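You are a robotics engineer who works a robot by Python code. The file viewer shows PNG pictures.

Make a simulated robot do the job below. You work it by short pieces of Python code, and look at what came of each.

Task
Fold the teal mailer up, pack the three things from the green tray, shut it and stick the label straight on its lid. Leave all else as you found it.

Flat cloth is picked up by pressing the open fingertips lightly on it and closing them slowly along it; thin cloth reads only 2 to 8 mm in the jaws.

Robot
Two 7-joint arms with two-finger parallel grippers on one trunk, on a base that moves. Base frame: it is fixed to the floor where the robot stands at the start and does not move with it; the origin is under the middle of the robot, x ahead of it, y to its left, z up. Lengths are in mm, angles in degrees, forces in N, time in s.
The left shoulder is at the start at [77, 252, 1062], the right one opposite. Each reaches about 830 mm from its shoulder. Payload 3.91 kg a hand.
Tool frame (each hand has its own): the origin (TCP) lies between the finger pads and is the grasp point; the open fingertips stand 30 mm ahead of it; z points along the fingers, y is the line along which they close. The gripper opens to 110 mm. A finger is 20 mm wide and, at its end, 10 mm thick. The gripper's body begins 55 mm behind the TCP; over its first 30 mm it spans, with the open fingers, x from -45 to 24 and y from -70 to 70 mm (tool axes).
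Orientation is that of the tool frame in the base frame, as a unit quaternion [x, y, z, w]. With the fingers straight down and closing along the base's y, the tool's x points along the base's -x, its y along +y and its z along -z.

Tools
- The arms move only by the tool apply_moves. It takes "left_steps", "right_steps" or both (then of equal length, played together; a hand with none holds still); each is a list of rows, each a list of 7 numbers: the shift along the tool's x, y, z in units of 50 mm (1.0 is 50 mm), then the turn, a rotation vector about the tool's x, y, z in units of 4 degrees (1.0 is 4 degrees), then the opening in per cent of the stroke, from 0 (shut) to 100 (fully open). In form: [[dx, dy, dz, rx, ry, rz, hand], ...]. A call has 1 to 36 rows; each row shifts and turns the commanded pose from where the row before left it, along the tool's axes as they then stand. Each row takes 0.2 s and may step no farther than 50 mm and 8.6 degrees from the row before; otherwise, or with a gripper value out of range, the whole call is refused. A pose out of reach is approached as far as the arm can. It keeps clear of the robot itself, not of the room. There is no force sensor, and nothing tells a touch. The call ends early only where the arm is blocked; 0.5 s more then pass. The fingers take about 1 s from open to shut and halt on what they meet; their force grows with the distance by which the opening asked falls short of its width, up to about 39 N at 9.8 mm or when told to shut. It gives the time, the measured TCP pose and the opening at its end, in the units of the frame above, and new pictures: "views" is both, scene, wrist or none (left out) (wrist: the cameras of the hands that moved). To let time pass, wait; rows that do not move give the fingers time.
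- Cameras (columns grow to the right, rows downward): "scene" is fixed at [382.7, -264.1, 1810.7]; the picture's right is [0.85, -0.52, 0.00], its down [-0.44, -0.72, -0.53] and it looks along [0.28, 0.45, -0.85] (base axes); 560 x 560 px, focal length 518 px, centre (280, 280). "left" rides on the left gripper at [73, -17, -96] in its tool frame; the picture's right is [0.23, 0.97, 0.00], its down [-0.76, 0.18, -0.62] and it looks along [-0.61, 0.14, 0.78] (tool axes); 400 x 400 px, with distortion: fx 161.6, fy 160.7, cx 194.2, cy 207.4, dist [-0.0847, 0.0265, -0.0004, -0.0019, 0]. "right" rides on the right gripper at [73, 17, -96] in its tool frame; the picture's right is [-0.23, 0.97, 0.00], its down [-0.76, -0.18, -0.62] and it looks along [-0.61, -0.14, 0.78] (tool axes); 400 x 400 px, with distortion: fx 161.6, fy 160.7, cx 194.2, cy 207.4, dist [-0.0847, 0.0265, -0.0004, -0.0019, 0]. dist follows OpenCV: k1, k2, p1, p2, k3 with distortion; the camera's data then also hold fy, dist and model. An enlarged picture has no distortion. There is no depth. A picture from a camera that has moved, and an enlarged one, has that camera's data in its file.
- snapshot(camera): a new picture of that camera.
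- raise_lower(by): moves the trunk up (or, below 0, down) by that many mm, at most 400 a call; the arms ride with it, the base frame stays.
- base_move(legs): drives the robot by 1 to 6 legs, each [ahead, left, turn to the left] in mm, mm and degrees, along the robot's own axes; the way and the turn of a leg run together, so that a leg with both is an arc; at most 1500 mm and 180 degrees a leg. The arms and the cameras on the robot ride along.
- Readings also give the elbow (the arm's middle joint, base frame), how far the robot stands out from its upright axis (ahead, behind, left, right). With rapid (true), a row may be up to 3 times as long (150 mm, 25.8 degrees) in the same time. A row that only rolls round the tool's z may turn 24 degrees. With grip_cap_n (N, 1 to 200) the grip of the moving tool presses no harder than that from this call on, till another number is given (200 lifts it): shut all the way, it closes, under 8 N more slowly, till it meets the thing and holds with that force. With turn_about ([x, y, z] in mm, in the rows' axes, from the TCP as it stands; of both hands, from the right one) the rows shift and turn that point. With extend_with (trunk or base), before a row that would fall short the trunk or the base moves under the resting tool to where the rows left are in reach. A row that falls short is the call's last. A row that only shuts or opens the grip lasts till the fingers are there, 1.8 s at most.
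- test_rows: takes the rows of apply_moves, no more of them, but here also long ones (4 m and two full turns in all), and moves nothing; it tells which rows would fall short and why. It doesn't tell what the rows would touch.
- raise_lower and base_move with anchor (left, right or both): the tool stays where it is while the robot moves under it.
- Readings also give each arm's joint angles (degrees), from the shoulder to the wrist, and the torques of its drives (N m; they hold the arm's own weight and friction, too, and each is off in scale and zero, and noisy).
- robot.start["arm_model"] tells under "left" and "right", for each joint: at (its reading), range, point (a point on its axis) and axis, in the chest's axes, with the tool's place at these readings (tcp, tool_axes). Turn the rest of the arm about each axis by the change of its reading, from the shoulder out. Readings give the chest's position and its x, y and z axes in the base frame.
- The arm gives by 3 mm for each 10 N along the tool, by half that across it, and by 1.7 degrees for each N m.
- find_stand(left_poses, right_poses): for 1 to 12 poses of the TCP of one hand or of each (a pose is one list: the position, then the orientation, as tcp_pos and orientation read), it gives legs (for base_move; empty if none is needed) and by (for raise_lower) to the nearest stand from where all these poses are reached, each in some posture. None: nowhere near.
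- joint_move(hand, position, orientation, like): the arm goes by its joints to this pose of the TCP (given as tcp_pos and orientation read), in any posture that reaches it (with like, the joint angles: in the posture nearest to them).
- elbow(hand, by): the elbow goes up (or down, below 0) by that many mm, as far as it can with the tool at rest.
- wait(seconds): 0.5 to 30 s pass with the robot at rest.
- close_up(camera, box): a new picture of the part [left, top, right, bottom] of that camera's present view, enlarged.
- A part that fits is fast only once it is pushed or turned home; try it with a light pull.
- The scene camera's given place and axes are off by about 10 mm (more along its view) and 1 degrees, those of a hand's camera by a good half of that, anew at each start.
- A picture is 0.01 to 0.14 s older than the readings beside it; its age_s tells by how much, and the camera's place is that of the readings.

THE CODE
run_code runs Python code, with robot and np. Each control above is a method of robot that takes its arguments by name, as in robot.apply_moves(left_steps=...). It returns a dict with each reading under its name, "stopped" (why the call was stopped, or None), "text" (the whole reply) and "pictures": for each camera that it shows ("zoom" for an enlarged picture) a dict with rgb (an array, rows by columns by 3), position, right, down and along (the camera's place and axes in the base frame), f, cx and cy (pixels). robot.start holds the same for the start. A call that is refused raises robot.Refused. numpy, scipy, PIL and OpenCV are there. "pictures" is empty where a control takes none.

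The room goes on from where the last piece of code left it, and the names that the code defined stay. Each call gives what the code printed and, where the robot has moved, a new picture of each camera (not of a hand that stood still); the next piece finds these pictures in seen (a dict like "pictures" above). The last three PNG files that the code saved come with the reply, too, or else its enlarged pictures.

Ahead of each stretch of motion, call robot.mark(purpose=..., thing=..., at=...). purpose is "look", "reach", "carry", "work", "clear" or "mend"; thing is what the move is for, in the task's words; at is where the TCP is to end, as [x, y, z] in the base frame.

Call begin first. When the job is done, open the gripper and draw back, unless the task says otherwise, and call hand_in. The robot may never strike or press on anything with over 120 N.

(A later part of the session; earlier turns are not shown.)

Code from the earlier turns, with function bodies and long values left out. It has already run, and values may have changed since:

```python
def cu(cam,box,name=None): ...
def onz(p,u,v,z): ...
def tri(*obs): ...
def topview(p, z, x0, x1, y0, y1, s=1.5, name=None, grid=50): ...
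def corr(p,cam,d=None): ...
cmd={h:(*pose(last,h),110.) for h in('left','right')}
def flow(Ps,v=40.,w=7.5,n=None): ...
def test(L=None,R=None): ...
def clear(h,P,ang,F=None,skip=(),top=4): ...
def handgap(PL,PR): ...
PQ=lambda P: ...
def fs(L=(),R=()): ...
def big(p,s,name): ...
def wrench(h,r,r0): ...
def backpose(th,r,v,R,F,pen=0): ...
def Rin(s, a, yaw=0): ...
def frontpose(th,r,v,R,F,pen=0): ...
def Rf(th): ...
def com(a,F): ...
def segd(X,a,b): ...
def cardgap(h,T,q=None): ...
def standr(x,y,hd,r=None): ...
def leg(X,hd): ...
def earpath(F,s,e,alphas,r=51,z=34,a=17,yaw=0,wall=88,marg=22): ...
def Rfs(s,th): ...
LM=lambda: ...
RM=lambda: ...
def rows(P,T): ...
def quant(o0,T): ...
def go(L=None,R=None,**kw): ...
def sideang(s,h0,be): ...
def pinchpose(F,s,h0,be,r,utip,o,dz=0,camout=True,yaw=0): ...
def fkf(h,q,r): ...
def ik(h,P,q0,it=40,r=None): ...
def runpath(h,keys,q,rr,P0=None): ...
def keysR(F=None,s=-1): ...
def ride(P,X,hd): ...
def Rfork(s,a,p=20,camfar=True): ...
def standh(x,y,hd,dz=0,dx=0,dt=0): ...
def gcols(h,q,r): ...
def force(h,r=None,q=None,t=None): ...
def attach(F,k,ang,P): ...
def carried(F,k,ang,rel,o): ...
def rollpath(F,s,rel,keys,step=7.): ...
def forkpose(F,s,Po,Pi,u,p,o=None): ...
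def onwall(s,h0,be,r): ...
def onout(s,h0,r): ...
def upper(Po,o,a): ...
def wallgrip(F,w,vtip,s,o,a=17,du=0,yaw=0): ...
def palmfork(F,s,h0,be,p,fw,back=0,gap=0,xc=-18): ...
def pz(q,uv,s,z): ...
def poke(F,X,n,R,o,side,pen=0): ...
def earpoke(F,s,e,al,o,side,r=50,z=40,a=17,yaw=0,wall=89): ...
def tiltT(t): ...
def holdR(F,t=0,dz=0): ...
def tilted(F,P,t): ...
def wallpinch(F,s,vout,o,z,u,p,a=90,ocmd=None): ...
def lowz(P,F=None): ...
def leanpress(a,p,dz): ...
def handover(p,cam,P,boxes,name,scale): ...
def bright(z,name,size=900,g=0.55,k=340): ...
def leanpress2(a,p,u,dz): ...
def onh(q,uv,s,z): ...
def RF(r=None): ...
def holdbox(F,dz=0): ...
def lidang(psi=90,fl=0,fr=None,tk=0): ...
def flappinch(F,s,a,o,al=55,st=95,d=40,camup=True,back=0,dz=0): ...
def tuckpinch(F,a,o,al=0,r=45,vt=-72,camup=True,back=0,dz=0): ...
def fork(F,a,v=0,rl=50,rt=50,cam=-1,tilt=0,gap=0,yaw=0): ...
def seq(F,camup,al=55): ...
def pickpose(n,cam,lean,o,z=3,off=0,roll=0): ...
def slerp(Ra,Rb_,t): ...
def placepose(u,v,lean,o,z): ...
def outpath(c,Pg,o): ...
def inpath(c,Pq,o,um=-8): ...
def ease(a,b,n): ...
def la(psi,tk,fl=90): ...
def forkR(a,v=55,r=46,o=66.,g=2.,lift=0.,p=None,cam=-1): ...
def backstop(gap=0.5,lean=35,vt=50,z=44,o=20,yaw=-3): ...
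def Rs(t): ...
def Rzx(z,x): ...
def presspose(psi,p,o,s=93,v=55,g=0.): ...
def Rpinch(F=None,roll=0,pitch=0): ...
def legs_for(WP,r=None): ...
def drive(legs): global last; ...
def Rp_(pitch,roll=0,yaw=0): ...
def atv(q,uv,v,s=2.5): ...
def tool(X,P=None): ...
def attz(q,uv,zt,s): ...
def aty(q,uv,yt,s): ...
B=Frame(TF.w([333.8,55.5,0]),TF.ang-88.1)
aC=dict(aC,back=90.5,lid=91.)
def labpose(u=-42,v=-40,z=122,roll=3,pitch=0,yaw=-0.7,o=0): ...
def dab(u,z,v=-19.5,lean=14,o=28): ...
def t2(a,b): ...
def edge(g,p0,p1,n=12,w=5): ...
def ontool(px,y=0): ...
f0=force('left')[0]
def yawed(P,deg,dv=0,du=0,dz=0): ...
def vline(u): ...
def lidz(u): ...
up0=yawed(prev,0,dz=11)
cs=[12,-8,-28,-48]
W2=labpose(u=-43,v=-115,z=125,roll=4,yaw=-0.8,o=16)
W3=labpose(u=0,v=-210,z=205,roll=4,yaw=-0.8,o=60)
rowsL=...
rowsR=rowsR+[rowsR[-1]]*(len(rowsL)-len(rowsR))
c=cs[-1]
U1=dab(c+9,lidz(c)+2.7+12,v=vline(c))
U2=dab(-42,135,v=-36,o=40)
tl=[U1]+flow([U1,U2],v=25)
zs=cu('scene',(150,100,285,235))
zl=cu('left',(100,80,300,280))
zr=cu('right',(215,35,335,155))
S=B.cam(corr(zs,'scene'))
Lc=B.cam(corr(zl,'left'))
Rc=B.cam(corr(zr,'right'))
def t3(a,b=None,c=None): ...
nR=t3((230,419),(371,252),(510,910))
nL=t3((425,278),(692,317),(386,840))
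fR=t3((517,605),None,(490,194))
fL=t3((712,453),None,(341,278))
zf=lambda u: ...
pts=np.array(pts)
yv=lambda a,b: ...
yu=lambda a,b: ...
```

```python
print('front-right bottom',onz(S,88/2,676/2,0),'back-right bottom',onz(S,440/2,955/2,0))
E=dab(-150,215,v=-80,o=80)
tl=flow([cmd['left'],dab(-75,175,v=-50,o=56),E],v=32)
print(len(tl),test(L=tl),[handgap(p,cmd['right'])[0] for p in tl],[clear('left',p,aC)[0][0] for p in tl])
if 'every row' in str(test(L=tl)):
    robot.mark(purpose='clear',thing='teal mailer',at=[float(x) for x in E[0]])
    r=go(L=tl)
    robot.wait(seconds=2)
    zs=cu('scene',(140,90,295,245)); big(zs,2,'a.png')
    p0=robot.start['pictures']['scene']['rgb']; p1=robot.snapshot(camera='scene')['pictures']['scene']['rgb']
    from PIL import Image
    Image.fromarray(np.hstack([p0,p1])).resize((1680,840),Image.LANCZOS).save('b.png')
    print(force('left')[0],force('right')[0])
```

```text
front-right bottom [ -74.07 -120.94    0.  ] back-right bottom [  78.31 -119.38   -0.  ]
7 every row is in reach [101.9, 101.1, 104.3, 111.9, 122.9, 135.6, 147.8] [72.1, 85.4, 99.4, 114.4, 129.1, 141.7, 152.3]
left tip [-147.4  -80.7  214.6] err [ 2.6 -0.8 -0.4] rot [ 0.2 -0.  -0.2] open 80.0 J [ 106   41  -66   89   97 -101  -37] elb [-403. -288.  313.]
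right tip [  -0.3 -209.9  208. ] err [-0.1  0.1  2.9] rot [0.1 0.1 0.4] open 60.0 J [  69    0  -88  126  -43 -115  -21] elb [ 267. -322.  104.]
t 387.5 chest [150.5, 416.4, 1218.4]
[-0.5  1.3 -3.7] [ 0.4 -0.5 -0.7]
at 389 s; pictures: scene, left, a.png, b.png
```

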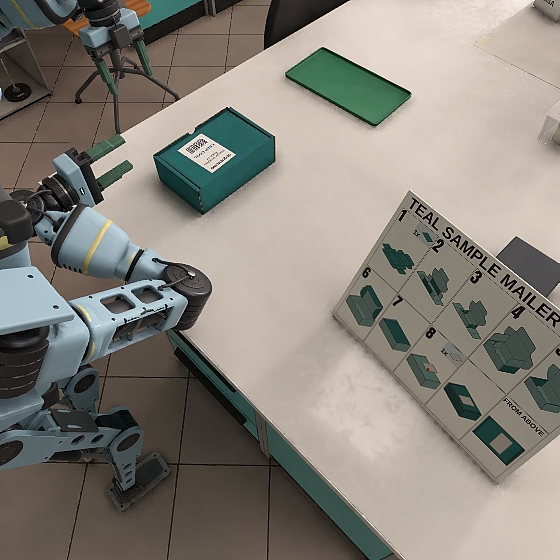

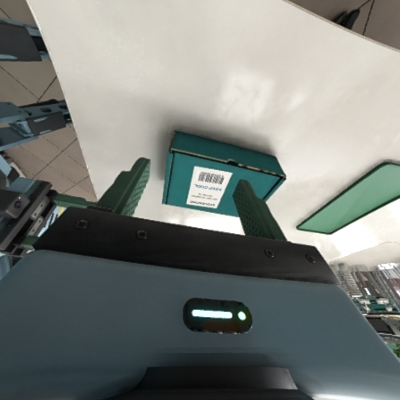

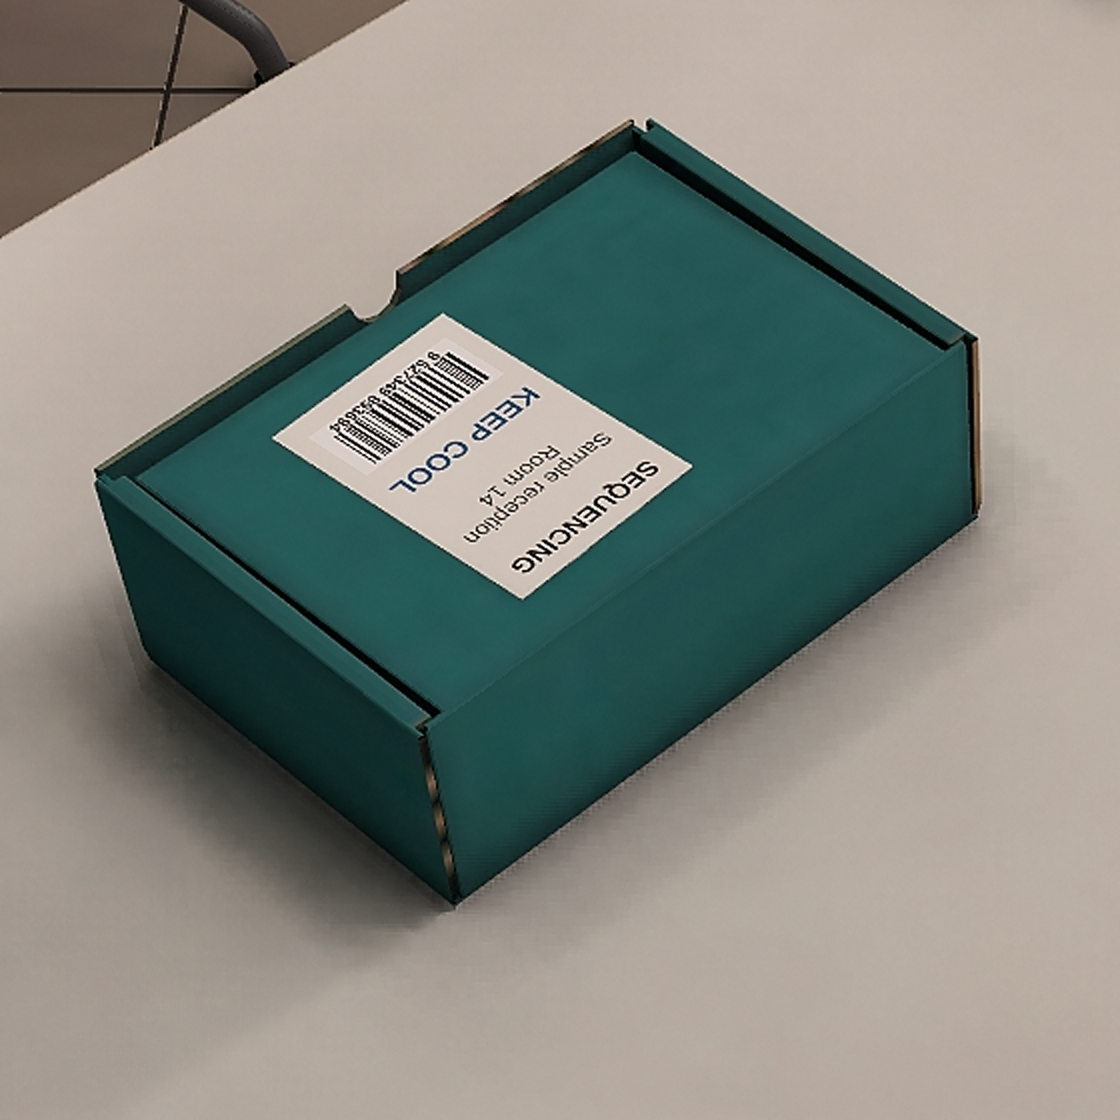

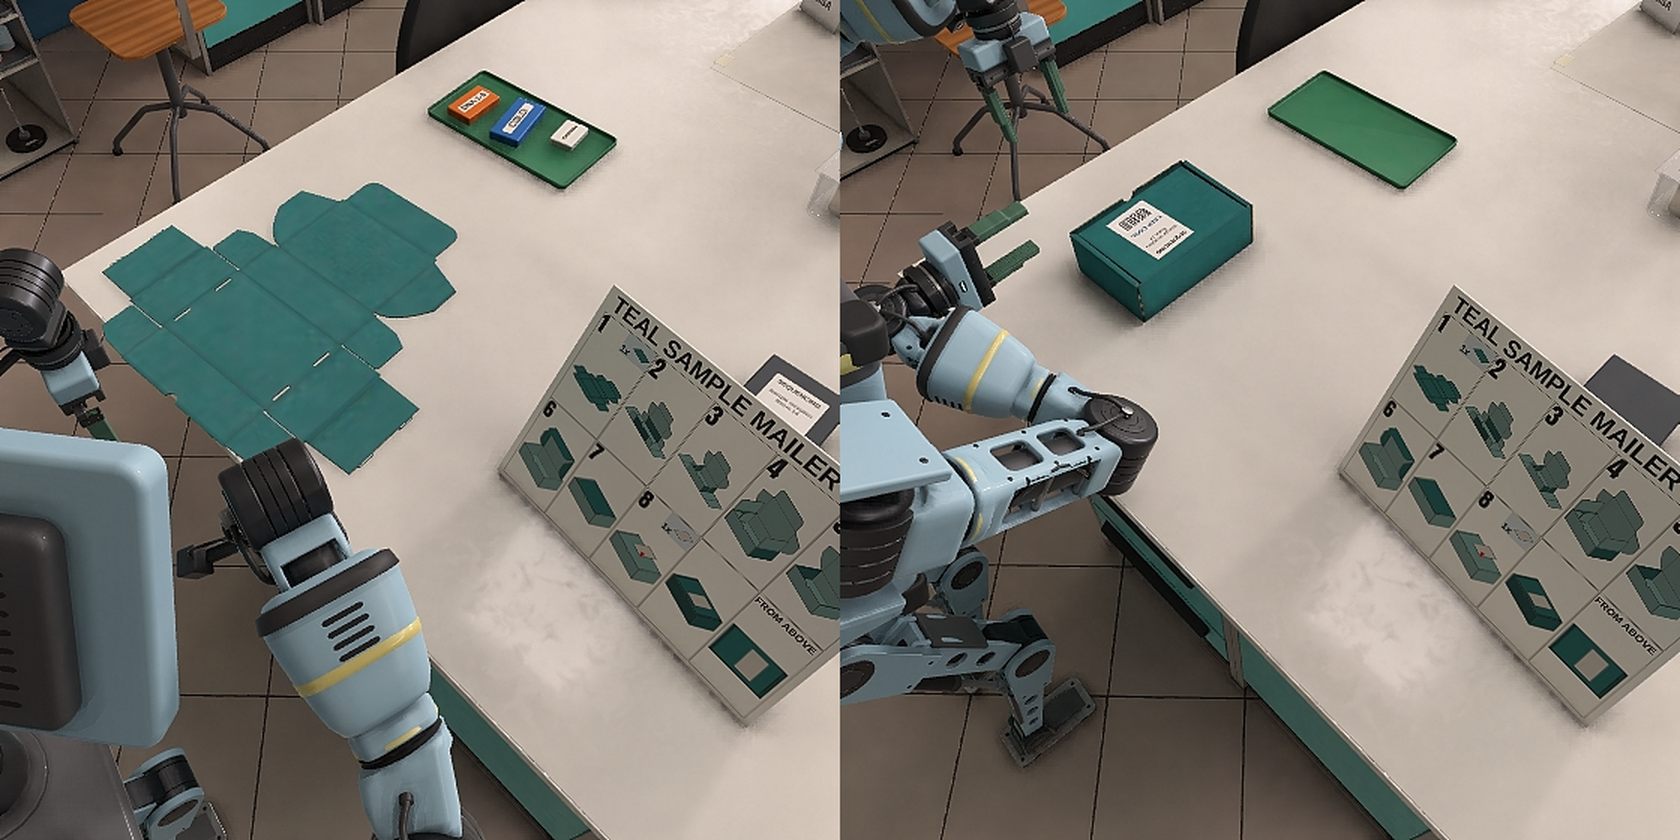

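```python
print(aC)
zl=cu('left',(150,110,300,230)); bright(zl,'a.png',1100)
zr=cu('right',(200,20,380,200)); bright(zr,'b.png',1000)
print(zl['rgb'].shape)
```

```text
{'back': 90.5, 'front': 87.0, 'lid': 91.0, 'flR': 90, 'flL': 90, 'beL': 90, 'beR': 90, 'outR': 90, 'outL': 90, 'feL': 90, 'feR': 90, 'spR': 90.0, 'inR': 90.0, 'spL': 90.0, 'inL': 90.0, 'tuck': 90}
(400, 400, 3)
at 389 s; pictures: a.png, b.png
```

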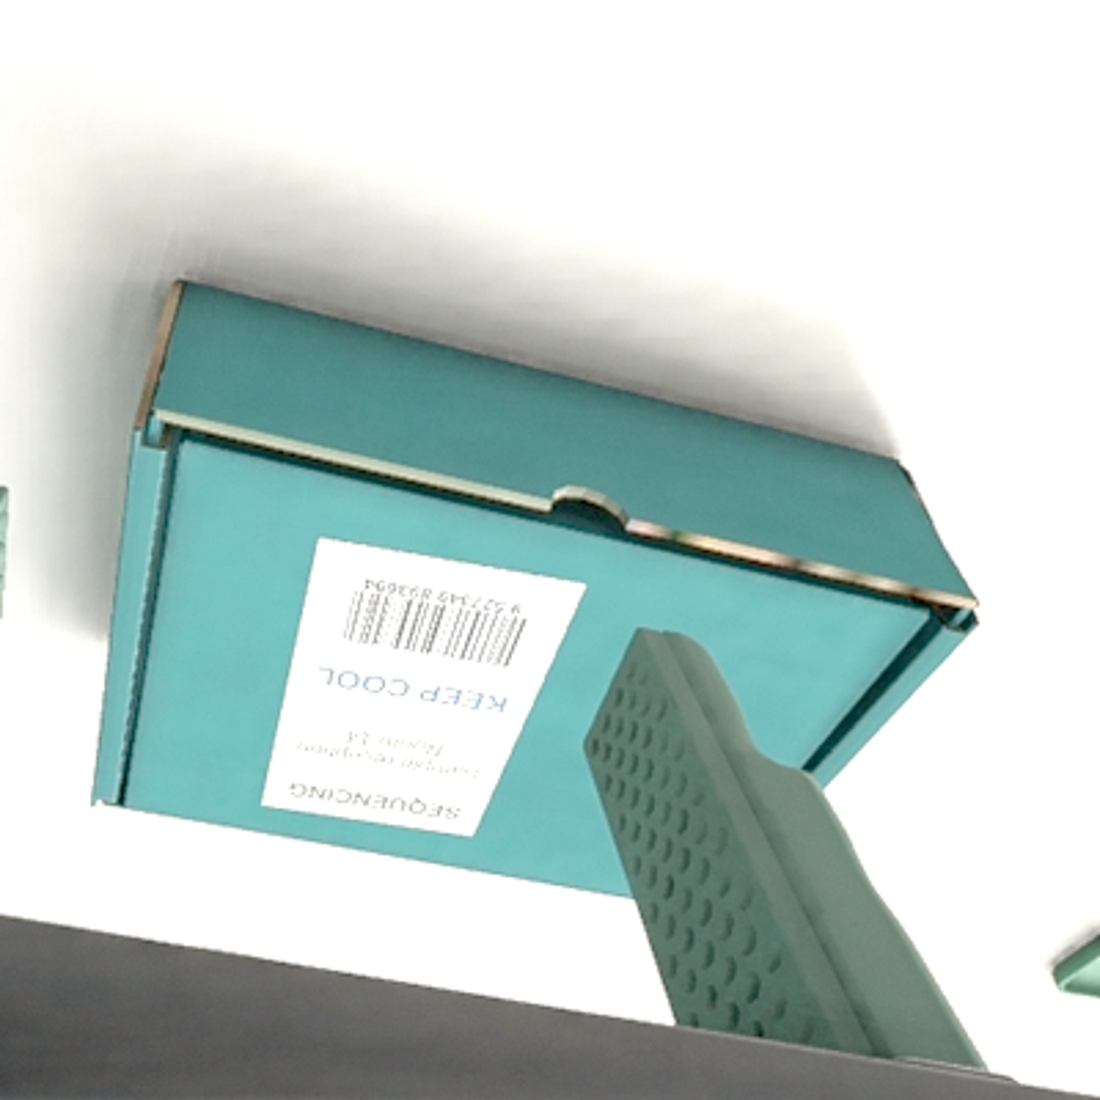

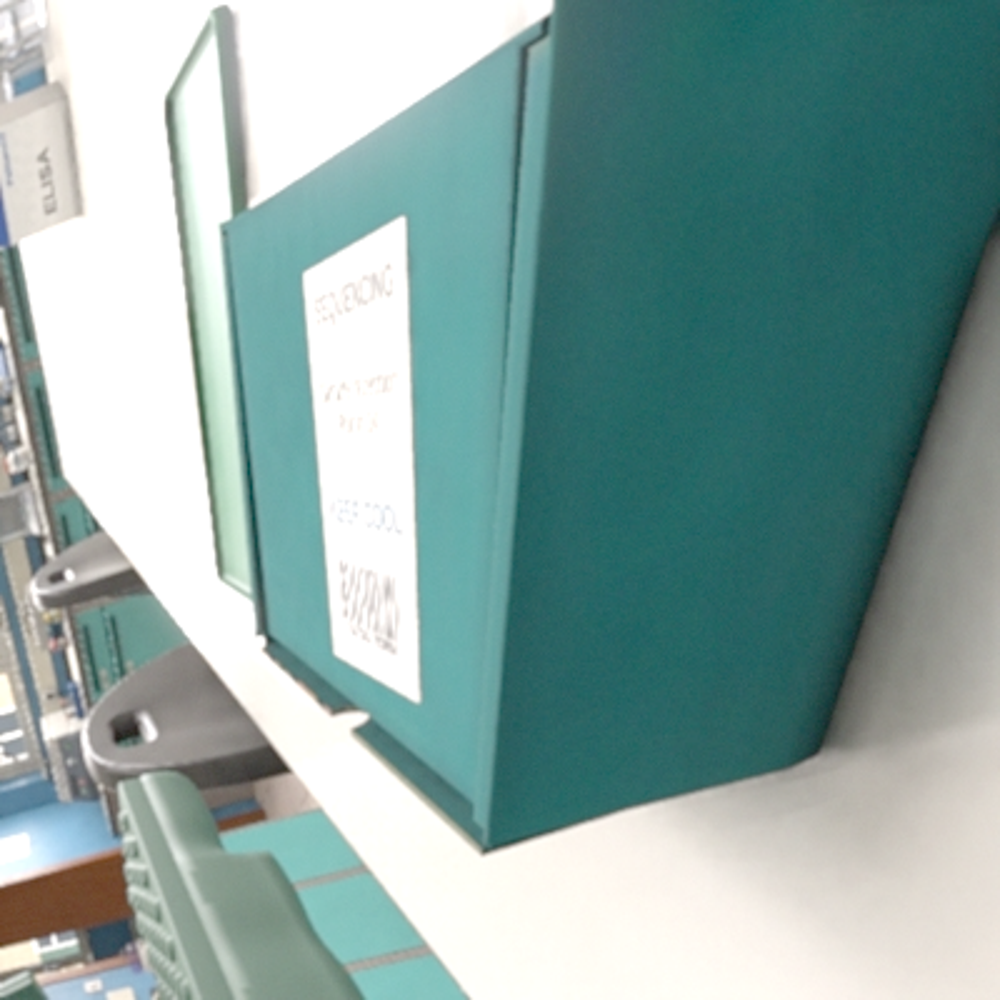

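Request:
hand_in()

```text
Handed in.
```

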